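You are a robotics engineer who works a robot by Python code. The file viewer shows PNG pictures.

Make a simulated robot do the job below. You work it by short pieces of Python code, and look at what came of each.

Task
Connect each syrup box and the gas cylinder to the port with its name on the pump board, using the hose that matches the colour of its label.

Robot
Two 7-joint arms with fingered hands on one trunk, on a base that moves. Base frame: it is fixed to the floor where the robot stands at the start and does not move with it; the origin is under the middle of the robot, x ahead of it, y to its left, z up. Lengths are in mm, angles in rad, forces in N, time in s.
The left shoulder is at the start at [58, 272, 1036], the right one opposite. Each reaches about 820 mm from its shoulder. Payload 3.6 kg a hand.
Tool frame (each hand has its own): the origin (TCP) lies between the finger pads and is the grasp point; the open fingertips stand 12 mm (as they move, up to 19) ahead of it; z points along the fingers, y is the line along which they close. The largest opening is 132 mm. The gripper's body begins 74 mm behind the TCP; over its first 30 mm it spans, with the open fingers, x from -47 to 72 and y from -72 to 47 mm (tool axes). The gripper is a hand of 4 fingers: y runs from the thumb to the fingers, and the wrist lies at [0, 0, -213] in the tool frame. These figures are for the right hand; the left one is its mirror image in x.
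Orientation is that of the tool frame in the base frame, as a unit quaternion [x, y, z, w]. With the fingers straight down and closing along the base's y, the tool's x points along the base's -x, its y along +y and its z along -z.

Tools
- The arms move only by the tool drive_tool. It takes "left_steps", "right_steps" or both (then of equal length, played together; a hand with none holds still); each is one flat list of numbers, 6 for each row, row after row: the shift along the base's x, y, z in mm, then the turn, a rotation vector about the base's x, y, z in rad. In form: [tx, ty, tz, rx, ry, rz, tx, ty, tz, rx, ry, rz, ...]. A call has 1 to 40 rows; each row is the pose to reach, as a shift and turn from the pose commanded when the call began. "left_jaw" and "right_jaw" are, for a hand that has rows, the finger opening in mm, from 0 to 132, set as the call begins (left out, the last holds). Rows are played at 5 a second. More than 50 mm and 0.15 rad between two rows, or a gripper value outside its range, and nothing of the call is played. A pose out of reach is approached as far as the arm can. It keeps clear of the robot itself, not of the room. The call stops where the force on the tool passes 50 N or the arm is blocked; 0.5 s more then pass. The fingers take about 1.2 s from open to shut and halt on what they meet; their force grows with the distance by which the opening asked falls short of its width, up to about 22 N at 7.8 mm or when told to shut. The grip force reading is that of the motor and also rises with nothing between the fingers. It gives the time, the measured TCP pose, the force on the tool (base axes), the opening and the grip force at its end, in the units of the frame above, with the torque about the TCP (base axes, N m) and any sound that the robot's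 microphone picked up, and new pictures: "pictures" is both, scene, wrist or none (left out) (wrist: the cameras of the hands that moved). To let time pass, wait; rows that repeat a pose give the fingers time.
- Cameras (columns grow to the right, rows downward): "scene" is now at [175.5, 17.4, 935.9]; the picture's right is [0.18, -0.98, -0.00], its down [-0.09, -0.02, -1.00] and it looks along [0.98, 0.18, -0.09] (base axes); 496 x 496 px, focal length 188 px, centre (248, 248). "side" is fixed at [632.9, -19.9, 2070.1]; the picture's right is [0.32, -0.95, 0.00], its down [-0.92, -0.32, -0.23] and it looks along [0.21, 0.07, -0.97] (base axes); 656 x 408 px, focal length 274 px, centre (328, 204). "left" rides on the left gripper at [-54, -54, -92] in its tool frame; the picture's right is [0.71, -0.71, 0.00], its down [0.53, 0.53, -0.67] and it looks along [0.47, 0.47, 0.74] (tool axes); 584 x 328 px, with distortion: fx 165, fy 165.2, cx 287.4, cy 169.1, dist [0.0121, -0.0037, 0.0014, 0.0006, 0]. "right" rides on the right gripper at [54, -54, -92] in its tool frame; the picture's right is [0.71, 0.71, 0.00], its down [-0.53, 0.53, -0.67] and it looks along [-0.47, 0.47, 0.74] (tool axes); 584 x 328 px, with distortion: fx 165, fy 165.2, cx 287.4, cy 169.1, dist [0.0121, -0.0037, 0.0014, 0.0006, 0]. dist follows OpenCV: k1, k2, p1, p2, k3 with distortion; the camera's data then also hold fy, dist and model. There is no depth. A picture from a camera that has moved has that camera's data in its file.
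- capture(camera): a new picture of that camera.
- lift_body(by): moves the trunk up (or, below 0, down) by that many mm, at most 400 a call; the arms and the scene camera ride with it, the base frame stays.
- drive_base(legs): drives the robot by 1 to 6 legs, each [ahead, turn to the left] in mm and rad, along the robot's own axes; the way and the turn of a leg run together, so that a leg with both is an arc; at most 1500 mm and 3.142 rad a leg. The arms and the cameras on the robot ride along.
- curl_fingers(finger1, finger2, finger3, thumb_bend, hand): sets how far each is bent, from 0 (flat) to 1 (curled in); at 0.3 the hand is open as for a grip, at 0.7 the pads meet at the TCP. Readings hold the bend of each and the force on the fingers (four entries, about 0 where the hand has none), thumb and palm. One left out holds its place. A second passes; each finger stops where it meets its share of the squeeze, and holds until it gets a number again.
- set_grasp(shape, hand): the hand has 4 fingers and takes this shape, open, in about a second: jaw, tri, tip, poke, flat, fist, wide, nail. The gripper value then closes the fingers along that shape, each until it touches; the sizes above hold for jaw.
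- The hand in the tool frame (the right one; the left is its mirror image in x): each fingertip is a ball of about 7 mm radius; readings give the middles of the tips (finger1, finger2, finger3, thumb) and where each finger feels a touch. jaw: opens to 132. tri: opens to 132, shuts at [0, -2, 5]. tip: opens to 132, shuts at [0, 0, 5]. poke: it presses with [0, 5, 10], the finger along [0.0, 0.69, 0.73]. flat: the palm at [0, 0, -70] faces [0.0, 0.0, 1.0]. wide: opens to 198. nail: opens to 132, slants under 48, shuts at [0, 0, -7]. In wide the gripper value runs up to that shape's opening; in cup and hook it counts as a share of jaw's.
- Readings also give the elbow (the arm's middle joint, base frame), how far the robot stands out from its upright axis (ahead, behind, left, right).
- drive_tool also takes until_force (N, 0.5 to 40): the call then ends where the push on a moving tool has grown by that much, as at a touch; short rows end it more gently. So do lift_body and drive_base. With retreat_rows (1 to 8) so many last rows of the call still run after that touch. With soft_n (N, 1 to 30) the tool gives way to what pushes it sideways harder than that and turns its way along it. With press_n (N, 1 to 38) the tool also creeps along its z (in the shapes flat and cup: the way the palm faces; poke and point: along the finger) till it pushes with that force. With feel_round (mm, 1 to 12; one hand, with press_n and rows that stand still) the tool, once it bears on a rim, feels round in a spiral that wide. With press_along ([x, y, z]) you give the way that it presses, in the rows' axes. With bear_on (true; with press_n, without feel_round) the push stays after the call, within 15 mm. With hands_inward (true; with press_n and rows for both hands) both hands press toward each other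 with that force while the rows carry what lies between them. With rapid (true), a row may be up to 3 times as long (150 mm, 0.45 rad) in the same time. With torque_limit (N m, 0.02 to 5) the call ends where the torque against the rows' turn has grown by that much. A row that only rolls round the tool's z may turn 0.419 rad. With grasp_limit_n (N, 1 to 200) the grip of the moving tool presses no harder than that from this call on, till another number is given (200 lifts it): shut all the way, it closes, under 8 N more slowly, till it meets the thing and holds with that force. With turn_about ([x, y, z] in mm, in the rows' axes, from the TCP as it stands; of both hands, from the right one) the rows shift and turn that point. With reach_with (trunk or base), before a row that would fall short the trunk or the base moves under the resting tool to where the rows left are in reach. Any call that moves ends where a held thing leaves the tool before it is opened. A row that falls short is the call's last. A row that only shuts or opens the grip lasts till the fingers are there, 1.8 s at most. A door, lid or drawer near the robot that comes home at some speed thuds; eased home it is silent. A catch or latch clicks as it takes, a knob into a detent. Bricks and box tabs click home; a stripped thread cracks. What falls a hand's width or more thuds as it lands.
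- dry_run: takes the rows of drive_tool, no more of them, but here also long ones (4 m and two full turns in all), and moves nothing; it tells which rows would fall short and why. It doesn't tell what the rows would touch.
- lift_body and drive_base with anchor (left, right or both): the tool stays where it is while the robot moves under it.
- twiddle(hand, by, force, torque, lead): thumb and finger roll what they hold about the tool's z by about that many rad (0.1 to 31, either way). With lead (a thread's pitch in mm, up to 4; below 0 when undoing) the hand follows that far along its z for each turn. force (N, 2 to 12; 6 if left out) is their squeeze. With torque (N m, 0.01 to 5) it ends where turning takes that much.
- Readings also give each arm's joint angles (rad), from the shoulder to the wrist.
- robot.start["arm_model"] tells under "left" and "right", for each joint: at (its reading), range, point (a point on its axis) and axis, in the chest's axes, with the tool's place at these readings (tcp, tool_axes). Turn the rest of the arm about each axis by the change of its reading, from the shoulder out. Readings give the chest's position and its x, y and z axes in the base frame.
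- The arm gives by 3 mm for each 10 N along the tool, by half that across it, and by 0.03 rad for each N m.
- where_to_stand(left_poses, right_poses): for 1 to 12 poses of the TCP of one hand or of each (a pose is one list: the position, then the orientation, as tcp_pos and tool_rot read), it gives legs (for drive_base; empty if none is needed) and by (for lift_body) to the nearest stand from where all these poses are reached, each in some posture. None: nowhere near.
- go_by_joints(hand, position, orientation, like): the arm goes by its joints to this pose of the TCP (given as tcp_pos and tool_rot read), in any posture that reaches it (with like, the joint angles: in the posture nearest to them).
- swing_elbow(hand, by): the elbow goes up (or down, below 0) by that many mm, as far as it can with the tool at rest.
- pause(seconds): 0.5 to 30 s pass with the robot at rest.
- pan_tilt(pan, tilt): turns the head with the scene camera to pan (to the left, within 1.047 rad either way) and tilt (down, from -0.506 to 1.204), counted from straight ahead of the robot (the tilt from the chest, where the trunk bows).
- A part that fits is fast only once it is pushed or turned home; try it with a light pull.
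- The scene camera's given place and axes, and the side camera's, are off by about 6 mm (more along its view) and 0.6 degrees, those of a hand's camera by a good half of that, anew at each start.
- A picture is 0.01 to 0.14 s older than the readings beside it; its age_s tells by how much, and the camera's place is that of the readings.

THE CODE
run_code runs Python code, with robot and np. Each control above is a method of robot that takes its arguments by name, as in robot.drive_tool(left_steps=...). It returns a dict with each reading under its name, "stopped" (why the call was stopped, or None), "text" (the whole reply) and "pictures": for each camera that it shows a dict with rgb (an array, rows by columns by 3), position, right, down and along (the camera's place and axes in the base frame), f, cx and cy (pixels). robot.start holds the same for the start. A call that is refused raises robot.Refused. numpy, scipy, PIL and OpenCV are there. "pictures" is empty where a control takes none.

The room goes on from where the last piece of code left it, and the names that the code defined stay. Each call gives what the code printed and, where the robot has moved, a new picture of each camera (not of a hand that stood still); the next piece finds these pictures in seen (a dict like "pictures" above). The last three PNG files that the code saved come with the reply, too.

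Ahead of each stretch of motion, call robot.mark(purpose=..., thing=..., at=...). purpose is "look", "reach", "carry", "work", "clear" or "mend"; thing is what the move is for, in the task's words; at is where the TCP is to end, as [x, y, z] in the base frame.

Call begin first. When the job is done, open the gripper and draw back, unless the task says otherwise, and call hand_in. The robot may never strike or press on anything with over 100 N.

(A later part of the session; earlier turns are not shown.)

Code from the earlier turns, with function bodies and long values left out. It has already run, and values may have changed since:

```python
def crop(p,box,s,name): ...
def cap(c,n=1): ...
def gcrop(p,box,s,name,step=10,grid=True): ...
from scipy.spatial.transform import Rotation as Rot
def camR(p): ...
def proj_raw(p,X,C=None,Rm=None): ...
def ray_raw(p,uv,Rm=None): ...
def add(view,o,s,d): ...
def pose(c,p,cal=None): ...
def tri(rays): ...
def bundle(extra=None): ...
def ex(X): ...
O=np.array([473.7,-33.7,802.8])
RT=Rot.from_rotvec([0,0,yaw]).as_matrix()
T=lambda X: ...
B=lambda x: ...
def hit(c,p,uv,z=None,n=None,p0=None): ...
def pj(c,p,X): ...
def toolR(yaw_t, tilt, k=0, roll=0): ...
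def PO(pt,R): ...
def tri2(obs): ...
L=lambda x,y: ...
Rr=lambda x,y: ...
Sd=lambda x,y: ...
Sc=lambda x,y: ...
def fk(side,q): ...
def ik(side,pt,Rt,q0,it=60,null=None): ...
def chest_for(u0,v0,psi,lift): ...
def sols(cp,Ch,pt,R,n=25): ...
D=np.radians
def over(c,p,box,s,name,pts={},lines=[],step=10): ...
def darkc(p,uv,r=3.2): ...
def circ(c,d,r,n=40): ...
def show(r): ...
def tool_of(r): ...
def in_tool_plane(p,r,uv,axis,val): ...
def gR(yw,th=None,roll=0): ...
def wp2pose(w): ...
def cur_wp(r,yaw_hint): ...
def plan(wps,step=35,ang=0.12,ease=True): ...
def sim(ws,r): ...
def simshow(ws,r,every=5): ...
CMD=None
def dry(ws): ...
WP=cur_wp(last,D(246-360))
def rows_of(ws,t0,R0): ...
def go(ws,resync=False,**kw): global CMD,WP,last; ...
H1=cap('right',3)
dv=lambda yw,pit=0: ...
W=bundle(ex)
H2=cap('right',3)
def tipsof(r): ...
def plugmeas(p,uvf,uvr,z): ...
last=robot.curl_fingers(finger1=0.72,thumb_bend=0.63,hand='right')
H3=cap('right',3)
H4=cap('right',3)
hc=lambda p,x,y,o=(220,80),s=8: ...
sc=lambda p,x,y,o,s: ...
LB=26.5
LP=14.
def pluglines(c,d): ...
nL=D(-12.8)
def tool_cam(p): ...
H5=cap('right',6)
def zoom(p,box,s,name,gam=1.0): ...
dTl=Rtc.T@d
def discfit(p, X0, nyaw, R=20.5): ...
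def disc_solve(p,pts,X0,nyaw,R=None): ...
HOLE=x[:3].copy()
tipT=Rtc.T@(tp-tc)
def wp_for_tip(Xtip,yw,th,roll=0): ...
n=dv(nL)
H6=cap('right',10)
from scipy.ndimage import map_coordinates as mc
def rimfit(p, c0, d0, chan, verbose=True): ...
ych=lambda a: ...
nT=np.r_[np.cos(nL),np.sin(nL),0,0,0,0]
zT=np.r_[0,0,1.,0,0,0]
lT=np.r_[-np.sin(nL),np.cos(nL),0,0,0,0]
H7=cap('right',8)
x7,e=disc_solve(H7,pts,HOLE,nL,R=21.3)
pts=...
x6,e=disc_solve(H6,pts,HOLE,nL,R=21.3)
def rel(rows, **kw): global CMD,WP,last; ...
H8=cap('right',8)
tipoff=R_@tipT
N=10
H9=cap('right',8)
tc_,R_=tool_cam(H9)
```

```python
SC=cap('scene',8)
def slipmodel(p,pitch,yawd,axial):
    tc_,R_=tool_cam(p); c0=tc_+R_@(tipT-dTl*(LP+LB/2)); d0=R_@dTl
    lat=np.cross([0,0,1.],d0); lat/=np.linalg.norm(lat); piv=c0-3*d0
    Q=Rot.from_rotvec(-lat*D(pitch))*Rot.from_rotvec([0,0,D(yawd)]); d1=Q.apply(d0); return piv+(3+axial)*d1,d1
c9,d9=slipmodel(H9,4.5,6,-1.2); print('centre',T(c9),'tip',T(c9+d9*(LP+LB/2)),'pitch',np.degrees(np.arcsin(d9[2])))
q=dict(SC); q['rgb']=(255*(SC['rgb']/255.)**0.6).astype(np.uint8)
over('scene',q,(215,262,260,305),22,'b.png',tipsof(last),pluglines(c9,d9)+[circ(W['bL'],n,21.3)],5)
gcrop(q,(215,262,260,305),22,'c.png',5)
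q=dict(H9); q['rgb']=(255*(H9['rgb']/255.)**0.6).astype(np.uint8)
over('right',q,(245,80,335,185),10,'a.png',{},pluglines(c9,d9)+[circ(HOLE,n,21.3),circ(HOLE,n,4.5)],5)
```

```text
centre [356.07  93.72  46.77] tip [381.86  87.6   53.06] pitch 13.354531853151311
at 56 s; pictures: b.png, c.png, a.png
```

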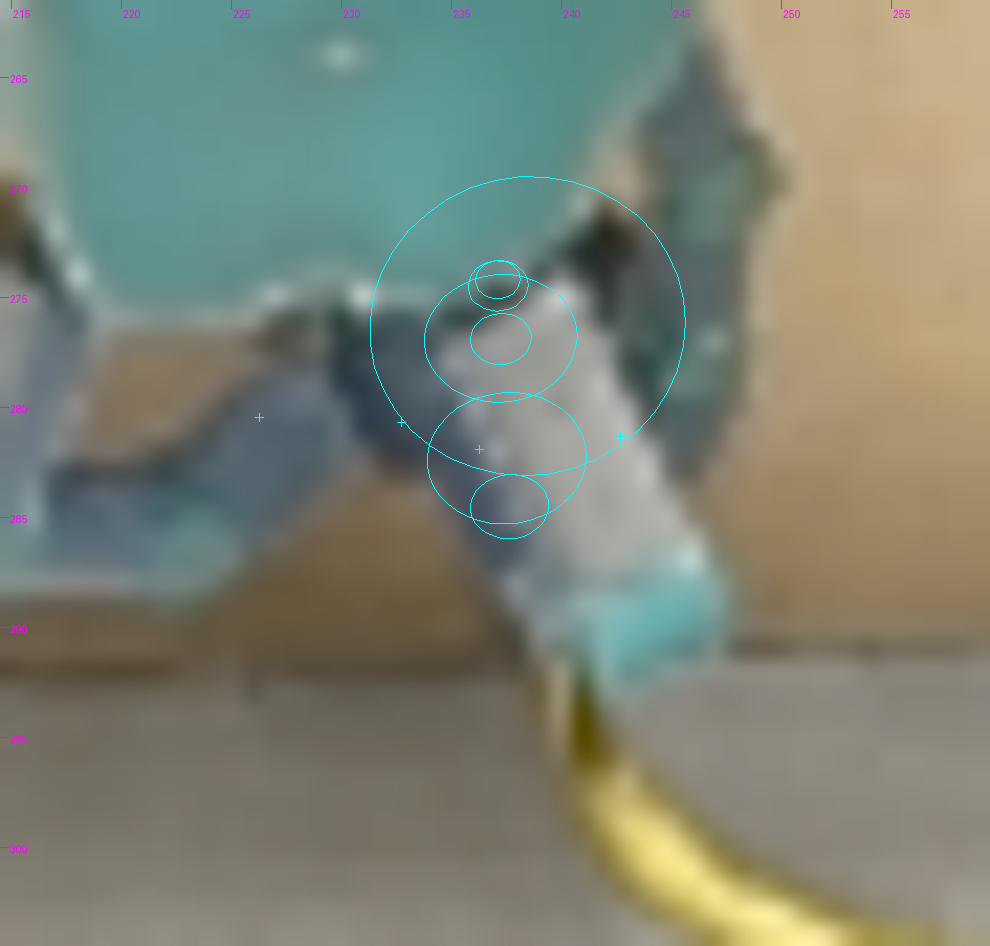

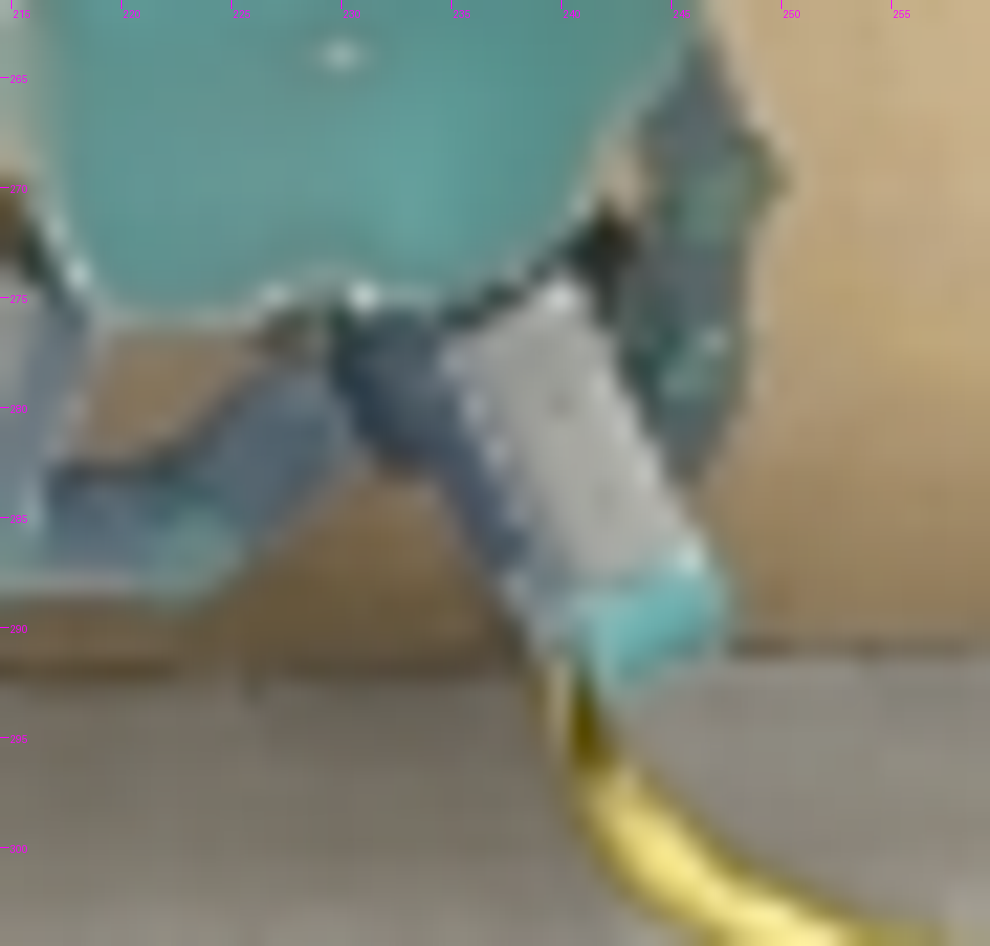

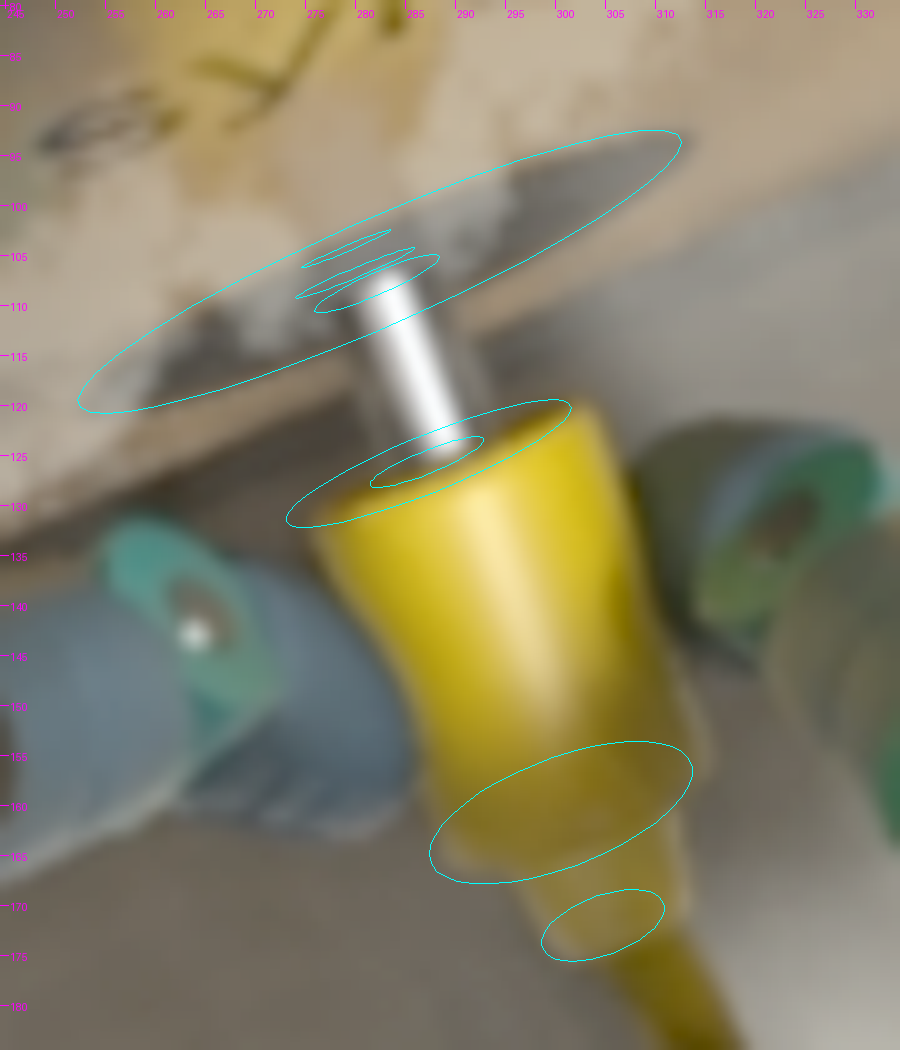

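```python
c2=B([273.6,279.5,9]); rimfit(H2,c2,dv(D(91)),ych)
bch=lambda a:a[...,2]-a[...,0]
cb=hit('right',H2,(232.5,108),z=O[2]+9); rimfit(H2,cb,dv(D(90)),bch)
cb=hit('right',H4,(234.5,108.5),z=O[2]+9); rimfit(H4,cb,dv(D(90)),bch)
# body width in pictures -> distance
def widthfit(p,c0,d0,chan,s0=(4,9)):
    C,Rm=pose('right',p); up=C-c0; up-=d0*(up@d0); up/=np.linalg.norm(up); lat=np.cross(up,d0); g=chan(p['rgb'].astype(float)); out=[]
    for sg in(1,-1):
        ys=np.linspace(6,14,81)*sg; v=0
        for s_ in np.linspace(*s0,6):
            uv=pj('right',p,c0+d0*s_+np.outer(ys,lat)); v=v+mc(g,[uv[:,1]-.5,uv[:,0]-.5],order=3)
        gr=-np.gradient(v); w=np.clip(gr-gr.max()*.5,0,None); out.append((w*ys).sum()/w.sum())
    return np.array(out),out[0]-out[1]
print(widthfit(H2,c2,dv(D(91)),ych,(8,11)))
tc_,R_=tool_cam(H4); print(widthfit(H4,tc_+R_@(tipT-dTl*(LP+LB/2)),R_@dTl,ych,(8,11)))
print(widthfit(H9,c9-1.5*np.cross([0,0,1],d9),d9,ych,(8,11)))
```

```text
[12.7 12.8 12.9 12.9 13.  13.  13.  13.  12.9 12.9 13.  13.  12.9 12.8 12.7 12.6 12.5] axial -1.23 yaw 0.9 pitch -5.5
[10.3 10.2 10.2 10.2 10.2 10.2 10.1 10.   9.9  9.8  9.8  9.8  9.7  9.6  9.6  9.5  9.3] axial -3.61 yaw 3.3 pitch -1.8
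[11.4 11.4 11.4 11.3 11.2 11.  10.9 10.7 10.5 10.5 10.4 10.3 10.1  9.9  9.5  9.3  9.2] axial -3.41 yaw 8.2 pitch -4.6
(array([ 9.87, -8.84]), np.float64(18.71042625527487))
(array([ 8.91, -9.4 ]), np.float64(18.314899193710612))
(array([ 9.28, -9.57]), np.float64(18.85301936351481))
at 56 s; pictures: none, as the robot has not moved
```

```python
def ringc(p,uv,r):
    g=p['rgb'].astype(float).mean(2); u0,v0=int(uv[0]),int(uv[1]); vv,uu=np.mgrid[v0-r:v0+r+1,u0-r:u0+r+1]; s=g[vv,uu]; w=np.clip(s-np.percentile(s,65)-5,0,None)
    return np.array([(w*(uu+.5)).sum(),(w*(vv+.5)).sum()])/w.sum()
obs=[]
for p,X0 in((H1,W['bT']),(H2,W['bT']),(H3,W['bT']),(H4,W['bT'])):
    if p is not H1:
        pts=discfit(p,X0,0.0,21.3); xx,e=disc_solve(p,pts,X0,0.0); print(T(xx[:3]),xx[3],e,len(pts)); uv=pj('right',p,xx[:3])[0]
    else: uv=np.array([408.1,162.6])
    obs.append(('right',p,uv)); print(uv,T(p['position']))
obs.append(('right',H5,(44.5,193.5)))
X,e=tri2(obs); print(T(X),e)
X,e=tri2(obs[:4]); print(T(X),e)
```

```text
[408.1 162.6] [272.75 274.72 198.4 ]
[383.62 253.9   46.23] 21.412567777611528 0.12892353417330865 38
[519.02 186.59] [273.26 274.1  123.9 ]
[385.01 254.52  46.23] 21.847438985324942 0.13167889369306124 34
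[534.32 197.32] [264.59 280.32 124.8 ]
[381.18 254.8   46.23] 21.25027988500061 0.22649486671264749 47
[447.33 167.84] [269.51 271.76 162.5 ]
[378.32 255.37  50.75] [0.7, 0.8, 0.6, 1.1, 1.6]
[378.91 255.1   49.68] [0.6, 0.3, 0.8, 0.8]
at 56 s; pictures: none, as the robot has not moved
```

```python
N=8
rel([[0,0,5*k/N] for k in range(1,N+1)]+[[0,0,5]]*2,press_n=5,press_along=[float(a) for a in n])
H9=cap('right',6); zoom(H9,(215,80,345,185),8,'a.png',0.55)
tc_,R_=tool_cam(H9); print('tcp cam',T(tc_)); rimfit(H9,tc_+R_@(tipT-dTl*(LP+LB/2)),R_@dTl,ych)
```

```text
stopped None | t 58.3
 tcp(T) [349.44 103.2   43.  ] F(T) [-4.53  0.73 -4.4 ] tq(T) [ 0.06  0.07 -0.04] elbow(T) [161. -96. 314.]
 q [ 1.31  0.94 -1.44  1.62 -2.13  1.5   1.22] w 13.7 gf 7.4 fingers bend [0.58, 0.76, 0.77, 0.65] ff [7.0, 0.1, 0.1, 0.1, 7.7, 0.0]
 tips [[23.9, -0.2, 10.9], [0.2, 19.9, -27.3], [-19.4, -0.7, -27.3], [-0.4, -11.9, -0.5]]
 >> right_mean force: [-3.77, -1.13, -3.82]
 >> right_touch: [[21.0, -2.3, 8.5], -, -, [3.6, -10.3, 4.1]]
 >> right joints allow a turn about the tool's z of: [2.269, -4.363]
 pinch [363.23  93.6   46.54] ypr [-34.89  30.57  -0.29]
tcp cam [347.54 101.14  43.55]
[12.7 12.8 12.9 12.9 12.8 12.7 12.6 12.4 12.3 12.2 12.1 12.  11.8 11.6 11.4 11.1 10.8] axial -2.27 yaw 7.0 pitch -7.9
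at 58 s; pictures: scene, right, side, a.png
```

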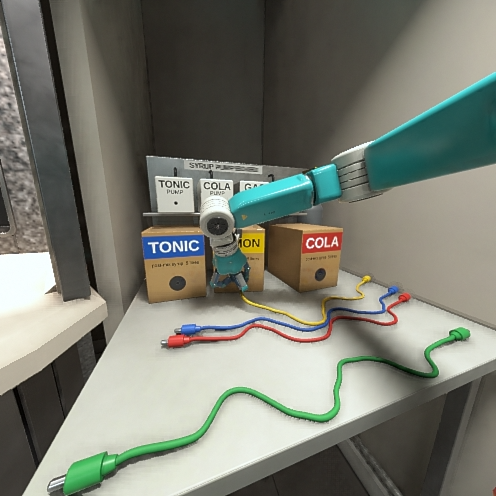

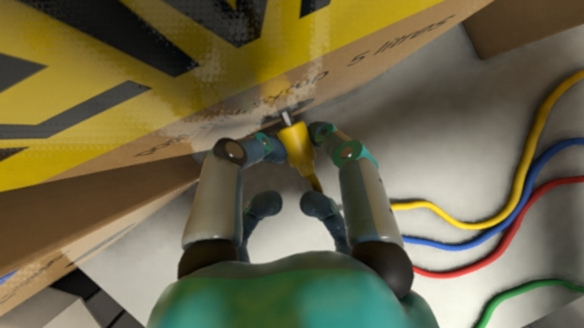

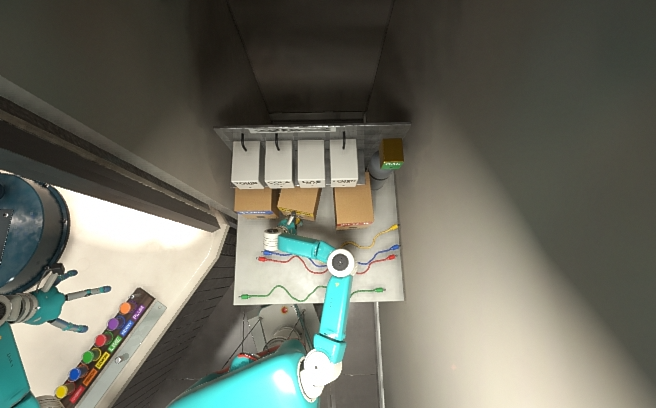

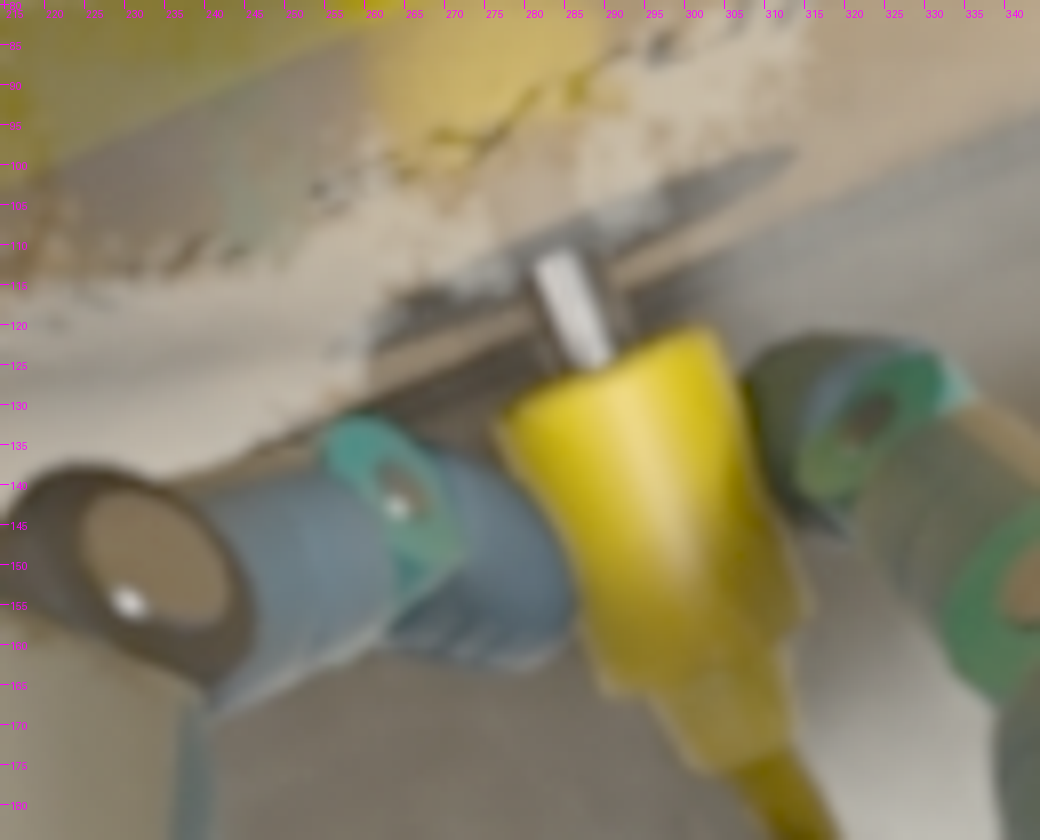

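```python
tc_,R_=tool_cam(H9); piv=R_@np.array([12.2,-6.3,6.3])
N=8; lv=lT[:3]
rel([list(np.r_[0,0,-2.2*min(1,k/3)]-0.5*lv*min(1,k/3))+list(-lv*0.14*k/N) for k in range(1,N+1)],press_n=5,press_along=[float(a) for a in n],turn_about=[float(a) for a in piv])
H9=cap('right',6); zoom(H9,(215,80,345,185),8,'a.png',0.55)
tc_,R_=tool_cam(H9); print('tcp cam',T(tc_))
```

```text
stopped None | t 60.3
 tcp(T) [353.04 103.14  41.1 ] F(T) [-3.67 -0.13 -3.  ] tq(T) [ 0.1   0.12 -0.09] elbow(T) [163. -91. 303.]
 q [ 1.3   0.93 -1.48  1.67 -2.29  1.52  1.35] w 17.2 gf 10.0 fingers bend [0.56, 0.76, 0.77, 0.65] ff [8.5, 0.1, 0.0, 0.0, 10.9, 0.0]
 tips [[26.1, 0.7, 11.6], [0.5, 20.7, -26.9], [-19.4, -0.7, -27.3], [-0.3, -5.8, -6.9]]
 >> right_touch: [[23.5, -2.2, 7.8], -, -, [3.7, -0.7, -0.3]]
 >> right joints allow a turn about the tool's z of: [2.094, -4.712]
 pinch [366.15  93.6   46.77] ypr [-35.05  38.01   2.86]
tcp cam [353.14 100.77  41.91]
at 61 s; pictures: scene, right, side, a.png
```

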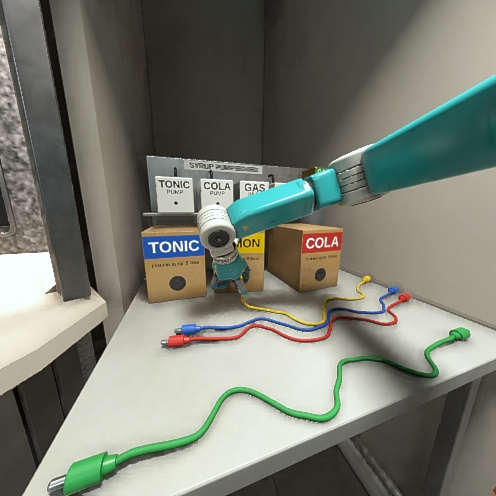

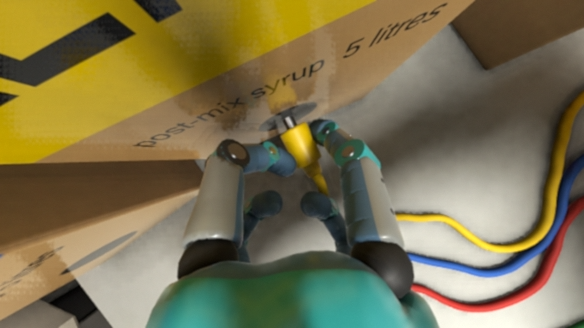

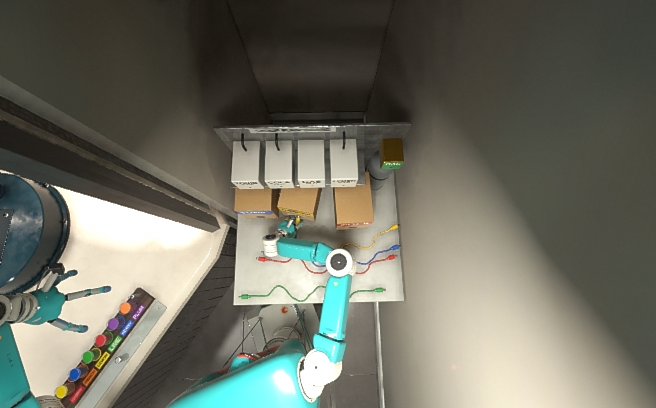

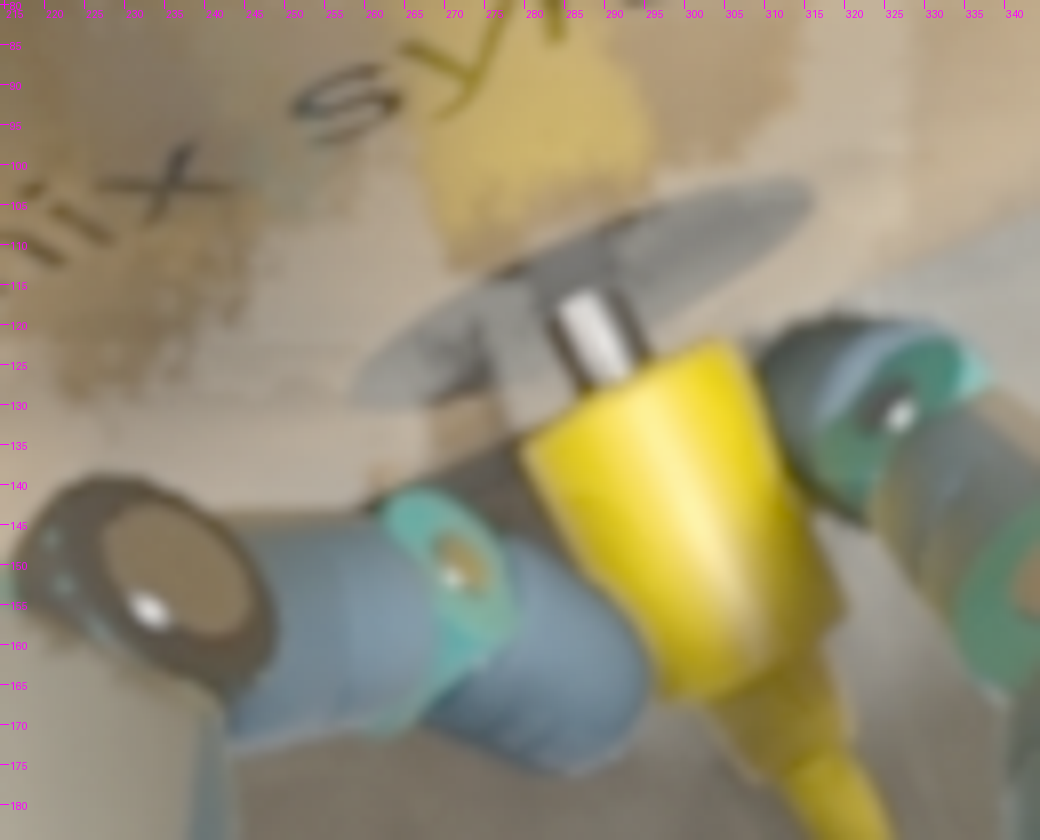

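```python
rel([[0,0,-1],[0,0,-2],[0,0,-3],[0,0,-3.5],[0,0,-3.5]],press_n=6,press_along=[float(a) for a in n])
H9=cap('right',6); zoom(H9,(215,80,345,195),8,'a.png',0.55)
tc_,R_=tool_cam(H9); print('tcp cam',T(tc_))
```

```text
stopped None | t 62.2
 tcp(T) [354.7  102.42  39.5 ] F(T) [-5.2   0.65  1.9 ] tq(T) [ 0.01  0.1  -0.14] elbow(T) [161. -92. 306.]
 q [ 1.3   0.92 -1.48  1.66 -2.29  1.52  1.35] w 17.4 gf 8.6 fingers bend [0.56, 0.75, 0.77, 0.91] ff [7.3, 0.0, 0.0, 0.0, 9.2, 0.0]
 tips [[26.1, 0.7, 11.6], [0.5, 20.7, -26.9], [-19.4, -0.7, -27.3], [-0.4, -4.6, -7.7]]
 >> right_touch: [[22.6, -1.8, 8.0], -, -, [3.4, 0.0, -1.2]]
 >> right joints allow a turn about the tool's z of: [2.094, -4.712]
 pinch [367.79  92.92  45.26] ypr [-34.89  38.3    2.97]
tcp cam [353.58 102.21  39.72]
at 62 s; pictures: scene, side, a.png
```

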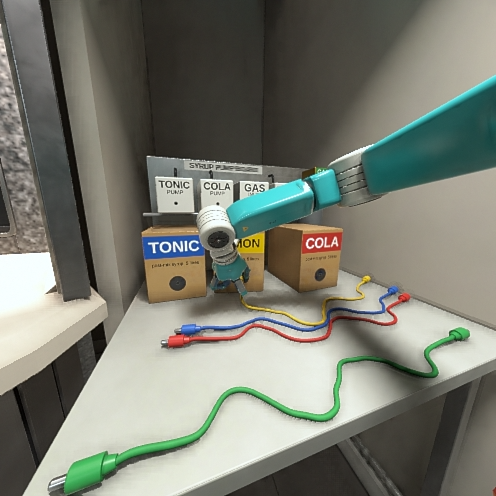

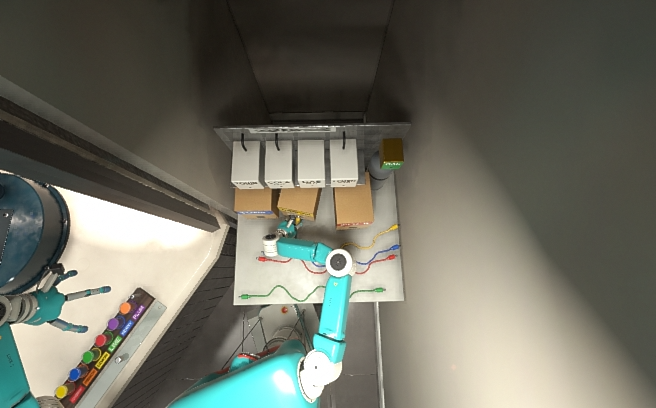

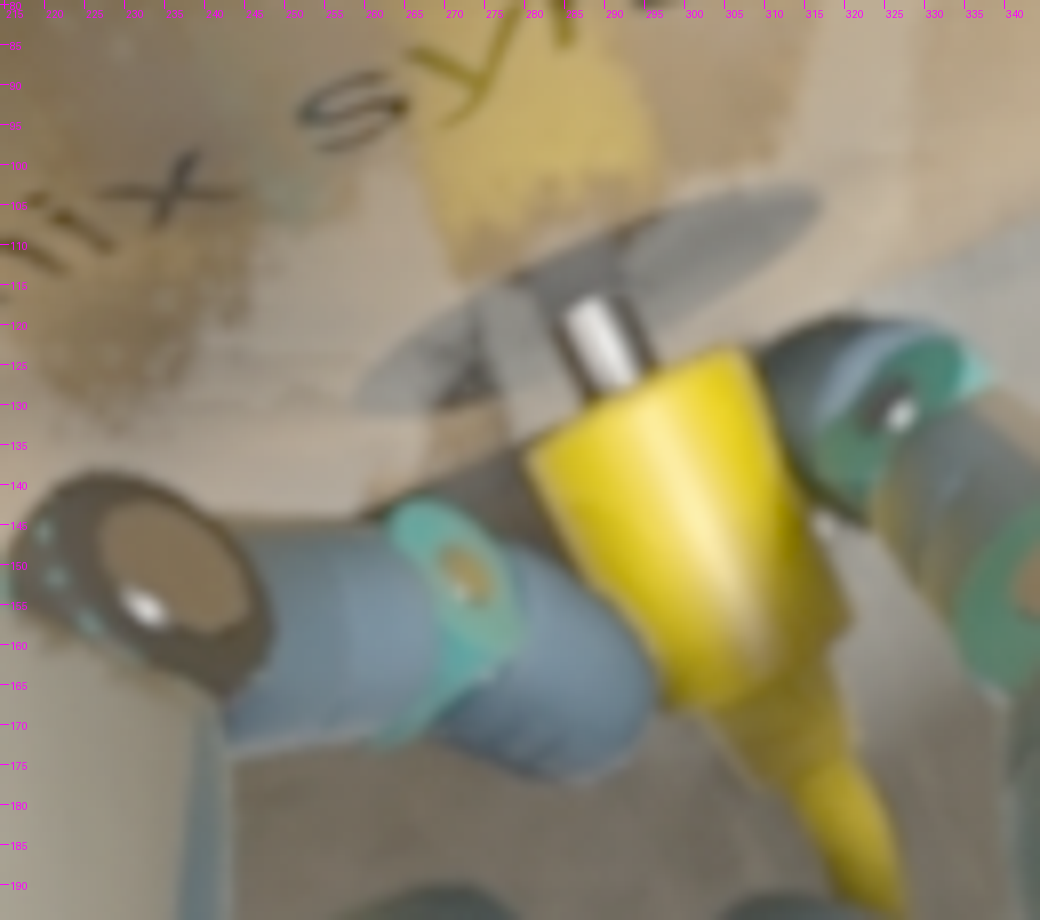

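```python
tc_,R_=tool_cam(H9); mouth=B([380.3,86,48.5])-tc_
N=6
rel([[0,0,0]+list(lv*0.05*min(1,k/3)+np.r_[0,0,-0.025]*min(1,k/3)) for k in range(1,N+1)],press_n=9,press_along=[float(a) for a in n],turn_about=[float(a) for a in mouth])
H9=cap('right',6); zoom(H9,(215,80,345,195),8,'a.png',0.55)
tc_,R_=tool_cam(H9); print('tcp cam',T(tc_))
```

```text
stopped None | t 63.7
 tcp(T) [355.23 102.43  39.9 ] F(T) [-8.25  1.04 -0.4 ] tq(T) [ 0.02  0.1  -0.15] elbow(T) [164. -84. 302.]
 q [ 1.3   0.91 -1.46  1.61 -2.23  1.52  1.3 ] w 17.8 gf 8.2 fingers bend [0.56, 0.74, 0.77, 0.85] ff [6.9, 0.0, 0.0, 0.1, 8.9, 0.1]
 tips [[26.1, 0.7, 11.6], [0.0, 22.9, -26.6], [-19.4, -0.7, -27.3], [-0.1, -3.1, -9.8]]
 >> right_mean force: [-7.46, -1.91, -0.75]
 >> right_touch: [[23.4, -1.6, 7.7], -, -, [2.9, 2.2, -2.8]]
 >> right joints allow a turn about the tool's z of: [2.094, -4.538]
 pinch [368.39  92.57  44.86] ypr [-36.42  35.47   1.46]
tcp cam [357.63 100.99  40.68]
at 64 s; pictures: scene, right, side, a.png
```

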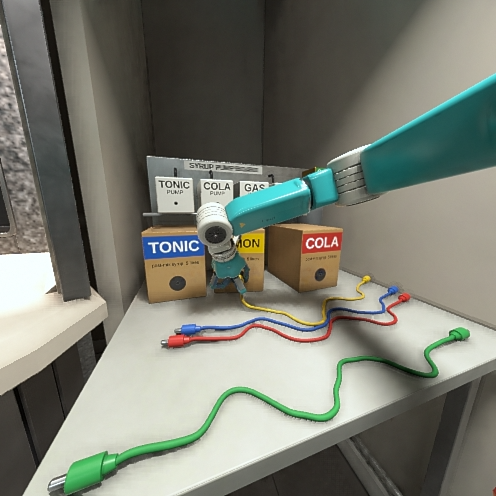

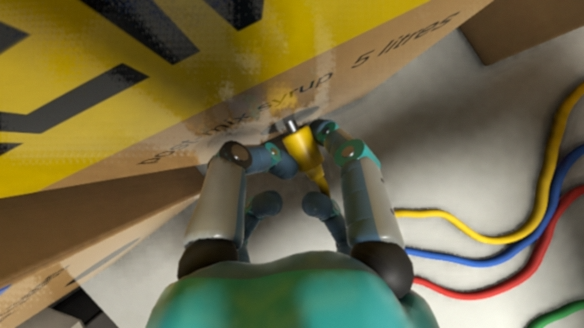

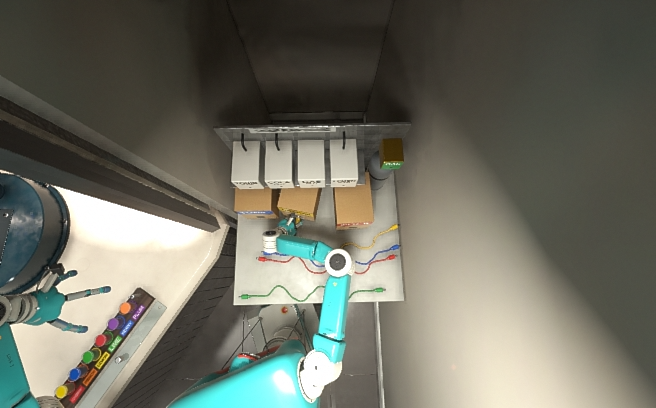

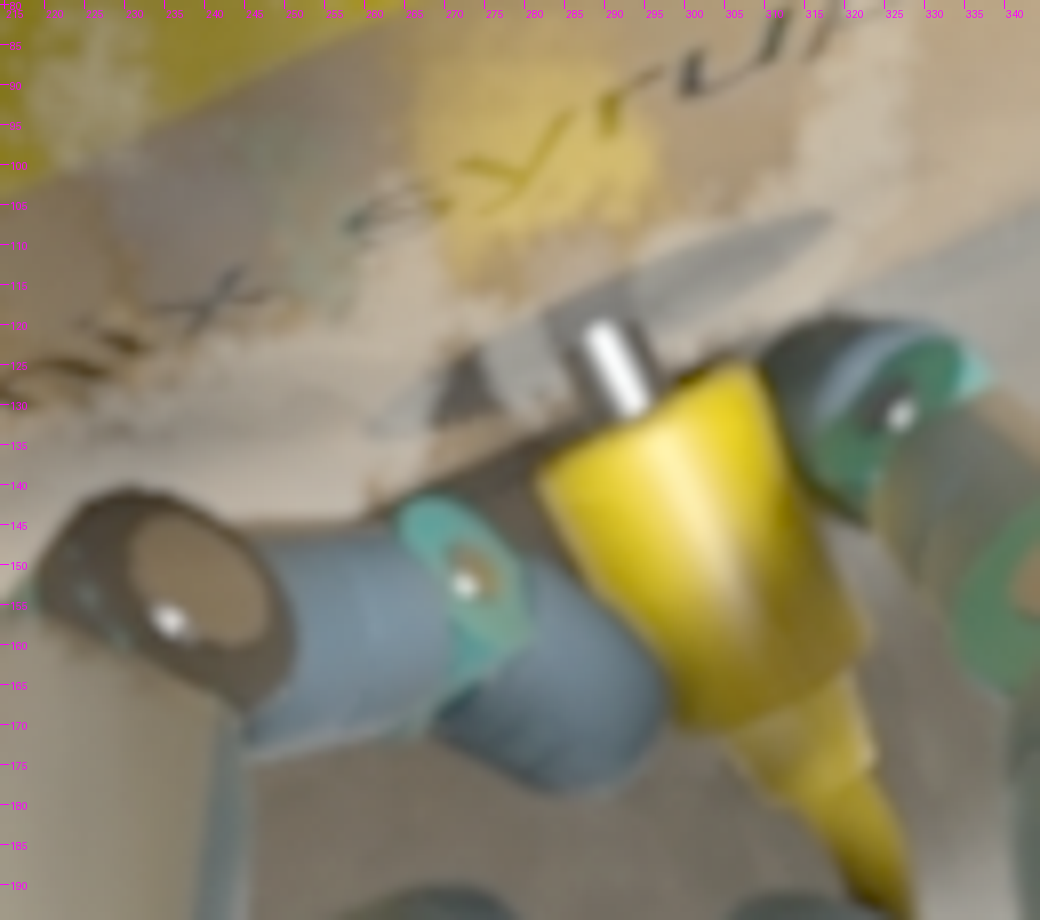

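```python
robot.mark(purpose='mend',thing='firmer grip on the yellow plug in the LEMON box',at=list(B([330,97,85])))
rel([list(-1.2*nT[:3]+[0,0,0.5]),list(-2.4*nT[:3]+[0,0,1])])
last=robot.curl_fingers(finger1=0.45,thumb_bend=0.5,hand='right'); show(last)
H9=cap('right',3); zoom(H9,(200,80,360,220),6,'a.png',0.7)
```

```text
stopped None | t 64.3
 tcp(T) [354.73 102.51  40.3 ] F(T) [-4.74  1.02 -2.5 ] tq(T) [ 0.03  0.13 -0.08] elbow(T) [164. -88. 306.]
 q [ 1.3   0.92 -1.46  1.62 -2.23  1.52  1.3 ] w 17.8 gf 8.8 fingers bend [0.56, 0.74, 0.77, 0.91] ff [7.3, 0.1, 0.0, 0.0, 9.2, 0.1]
 tips [[26.1, 0.7, 11.6], [0.0, 22.9, -26.6], [-19.4, -0.7, -27.3], [-0.1, -3.1, -9.8]]
 >> right_touch: [[23.5, -1.7, 8.1], -, -, [3.9, 1.3, -2.1]]
 >> right joints allow a turn about the tool's z of: [2.094, -4.538]
 pinch [367.9   92.68  45.26] ypr [-36.33  35.49   1.43]
stopped None | t 65.6
 tcp(T) [351.48 103.51  39.7 ] F(T) [-12.09  -0.09  -2.5 ] tq(T) [-0.11 -0.44  0.25] elbow(T) [163. -89. 303.]
 q [ 1.3   0.92 -1.47  1.64 -2.24  1.52  1.31] w 37.8 gf 6.4 fingers bend [0.45, 0.77, 0.77, 0.54] ff [0.0, 0.0, 0.1, 0.0, 12.7, 0.1]
 tips [[45.7, 0.2, 9.0], [-0.2, 19.0, -27.9], [-19.4, -0.7, -27.3], [0.4, -21.6, -7.0]]
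 >> right_mean force: [-6.96, -2.46, -1.4]
 >> right_touch: [-, -, -, [1.4, -59.5, -33.2]]
at 66 s; pictures: scene, right, side, a.png
```

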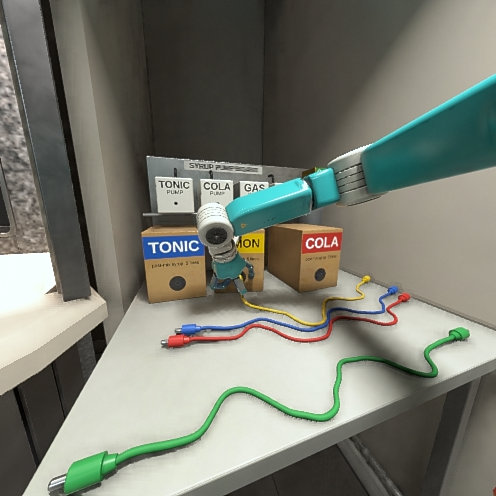

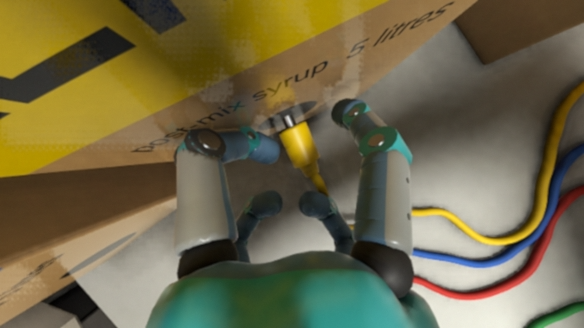

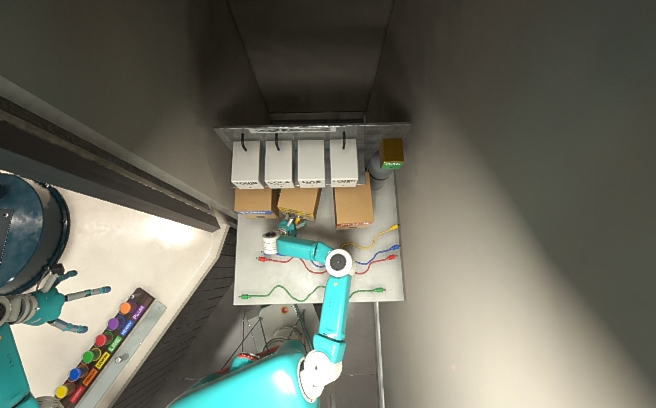

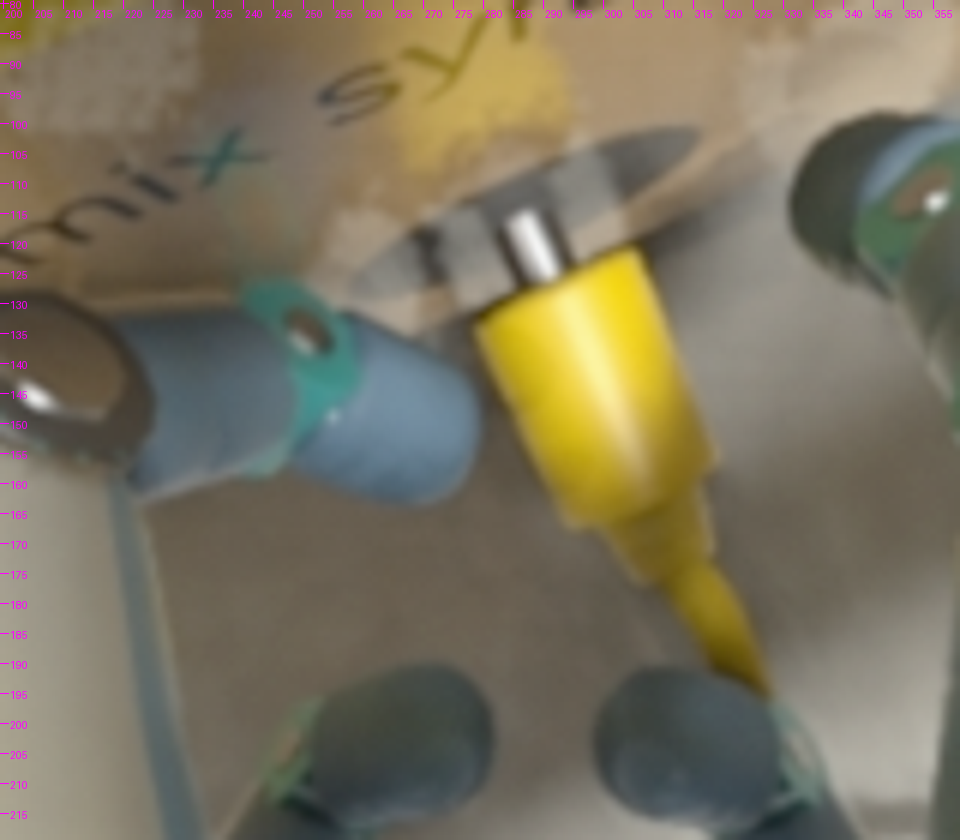

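```python
PT=np.array([0,0,5.])
WP=cur_wp(last,WP[3]); CMD=None
HOLE_T=np.array([380.3,86,48.3])
w1=WP-10*nT+10*zT
w2=np.r_[HOLE_T-75*nT[:3]+[0,0,38],nL,D(60),0]
ws=plan([WP,w1,(w1+w2)/2+8*zT-np.r_[0,0,0,0.05,0.05,0],w2],step=12,ang=0.08); simshow(ws,last,4)
go(ws)
```

```text
0 [351. 103.  39.] [ 1.3   0.92 -1.47  1.65 -2.24  1.54  1.32] err0.000 elbow [161. -88. 305.] wrist [244. 174. 215.]
4 [327. 103.  73.] [ 1.35  0.97 -1.52  1.88 -2.36  1.64  1.36] err0.000 elbow [159. -99. 323.] wrist [190. 173. 228.]
8 [310. 103.  86.] [ 1.36  1.01 -1.66  2.09 -2.67  1.7   1.39] err0.000 elbow [ 156. -110.  326.] wrist [133. 151. 204.]
10 [307. 103.  86.] [ 1.35  1.01 -1.69  2.12 -2.75  1.71  1.39] err0.000 elbow [ 156. -113.  324.] wrist [123. 144. 195.]
stopped None | t 68.3
 tcp(T) [309.05 101.05  90.4 ] F(T) [-0.99 -0.38  0.2 ] tq(T) [-0.01 -0.01  0.  ] elbow(T) [ 154. -120.  323.]
 q [ 1.34  1.03 -1.67  2.12 -2.74  1.7   1.38] w 72.5 gf 0.0 fingers bend [0.45, 0.76, 0.77, 0.41] ff [0.0, 0.0, 0.0, 0.0, 0.0, 0.1]
 tips [[48.1, 0.5, 5.0], [-0.2, 19.9, -27.4], [-19.4, -0.7, -27.3], [0.5, -73.8, -1.9]]
 >> right joints allow a turn about the tool's z of: [1.745, -5.061]
 pinch [313.26 100.08  87.87] ypr deg [-13.15  59.57   0.32]
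at 68 s; pictures: scene, right, side
```

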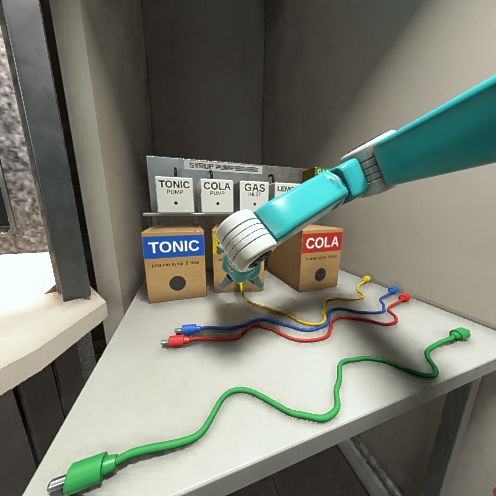

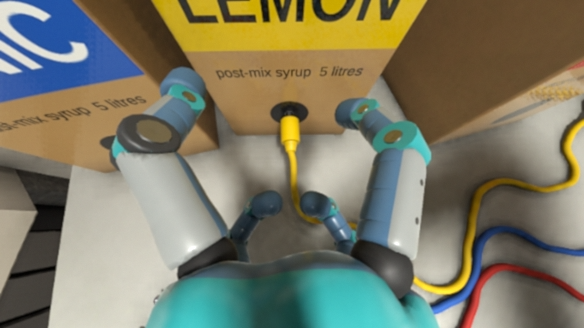

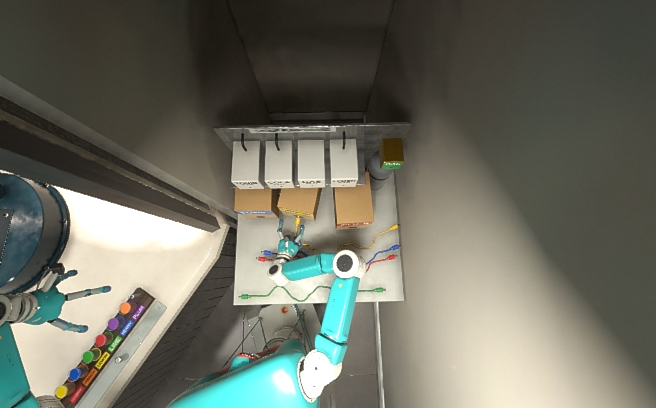

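```python
HA=cap('right',5)
last=robot.set_grasp(shape='jaw',hand='right'); show(last)
pts=discfit(HA,B(HOLE_T),nL,21.3)
c0=B(HOLE_T)-n*(8+LB/2)
over('right',HA,(255,90,325,185),10,'a.png',{},pluglines(c0,n)+[circ(B(HOLE_T),n,21.3)],5)
```

```text
stopped None | t 69.2
 tcp(T) [309.22 101.2   90.7 ] F(T) [0.85 0.   0.3 ] tq(T) [-0.02  0.01 -0.03] elbow(T) [ 154. -120.  323.]
 q [ 1.34  1.03 -1.66  2.12 -2.74  1.7   1.38] w 124.1 gf 0.0 jaw bend [0.31, 0.32, 0.32, 0.32] ff [0.0, 0.0, 0.0, 0.0, 0.1, 0.0]
 tips [[71.5, 0.9, 6.5], [-0.2, 69.5, 6.5], [-70.1, -0.5, 6.0], [-0.3, -73.3, 5.2]]
at 69 s; pictures: scene, right, side, a.png
```

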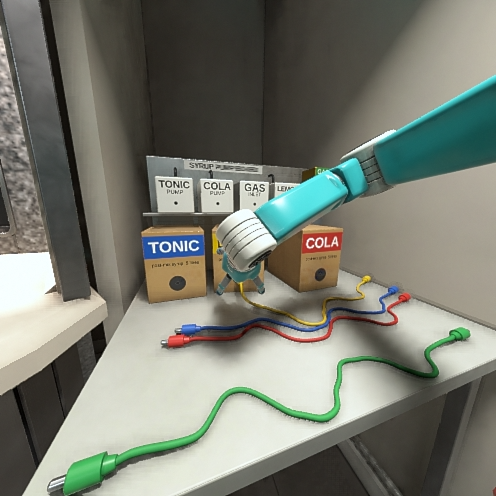

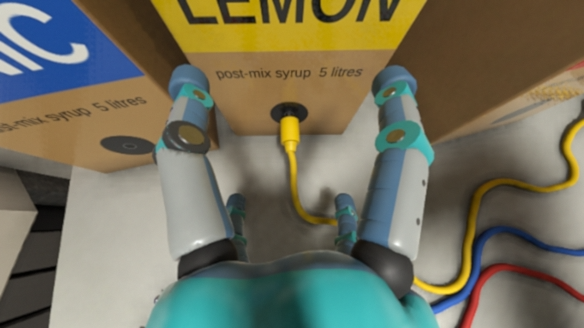

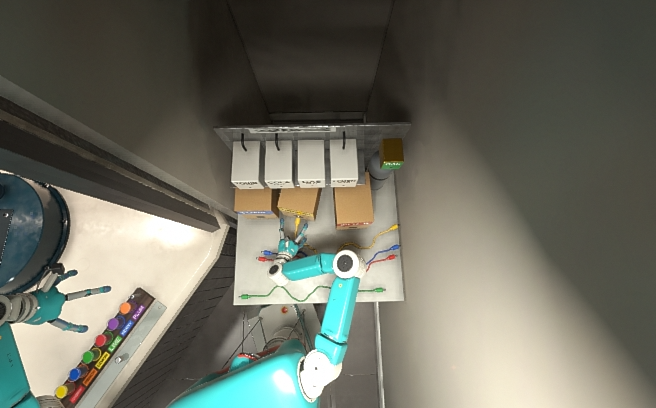

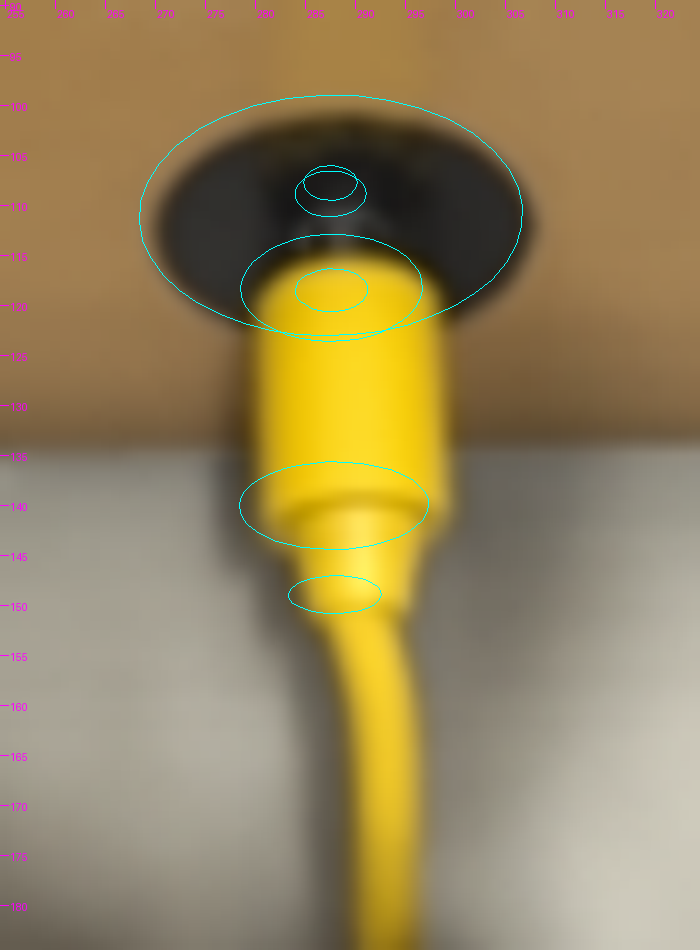

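```python
robot.mark(purpose='reach',thing='yellow plug in the LEMON box',at=list(B(HOLE_T-37*nT[:3]+[0,0,10])))
HOLE_T=np.array([379.9,85.0,47.8])
wg=np.r_[HOLE_T-33.8*nT[:3]+[0,0,7.5],nL,D(60),0]
go(plan([WP,wg-12*nT+24*zT,wg-2*nT+6*zT,wg],step=7),right_jaw=40,until_force=5)
HA=cap('right',4); zoom(HA,(220,80,360,220),7,'a.png',0.7)
print([T(x) for x in tipsof(last).values()])
```

```text
stopped None | t 72.2
 tcp(T) [348.47  91.72  58.  ] F(T) [-0.89 -0.1  -0.6 ] tq(T) [-0.02  0.03 -0.01] elbow(T) [ 155. -118.  313.]
 q [ 1.31  1.01 -1.7   1.95 -2.79  1.54  1.36] w 40.2 gf 0.1 jaw bend [0.58, 0.58, 0.58, 0.58] ff [0.1, 0.1, 0.0, 0.0, 0.1, 0.1]
 tips [[25.6, 0.2, 5.0], [0.4, 25.7, 5.3], [-26.0, -0.2, 5.2], [0.5, -26.9, 4.9]]
 >> right joints allow a turn about the tool's z of: [1.745, -4.887]
 pinch [352.67  90.75  55.47] ypr deg [-13.15  59.57   0.32]
[array([357.36,  70.83,  70.85]), array([339.93,  74.86,  39.79]), array([348.08, 110.94,  39.74]), array([366.37, 106.63,  72.33])]
at 72 s; pictures: scene, right, side, a.png
```

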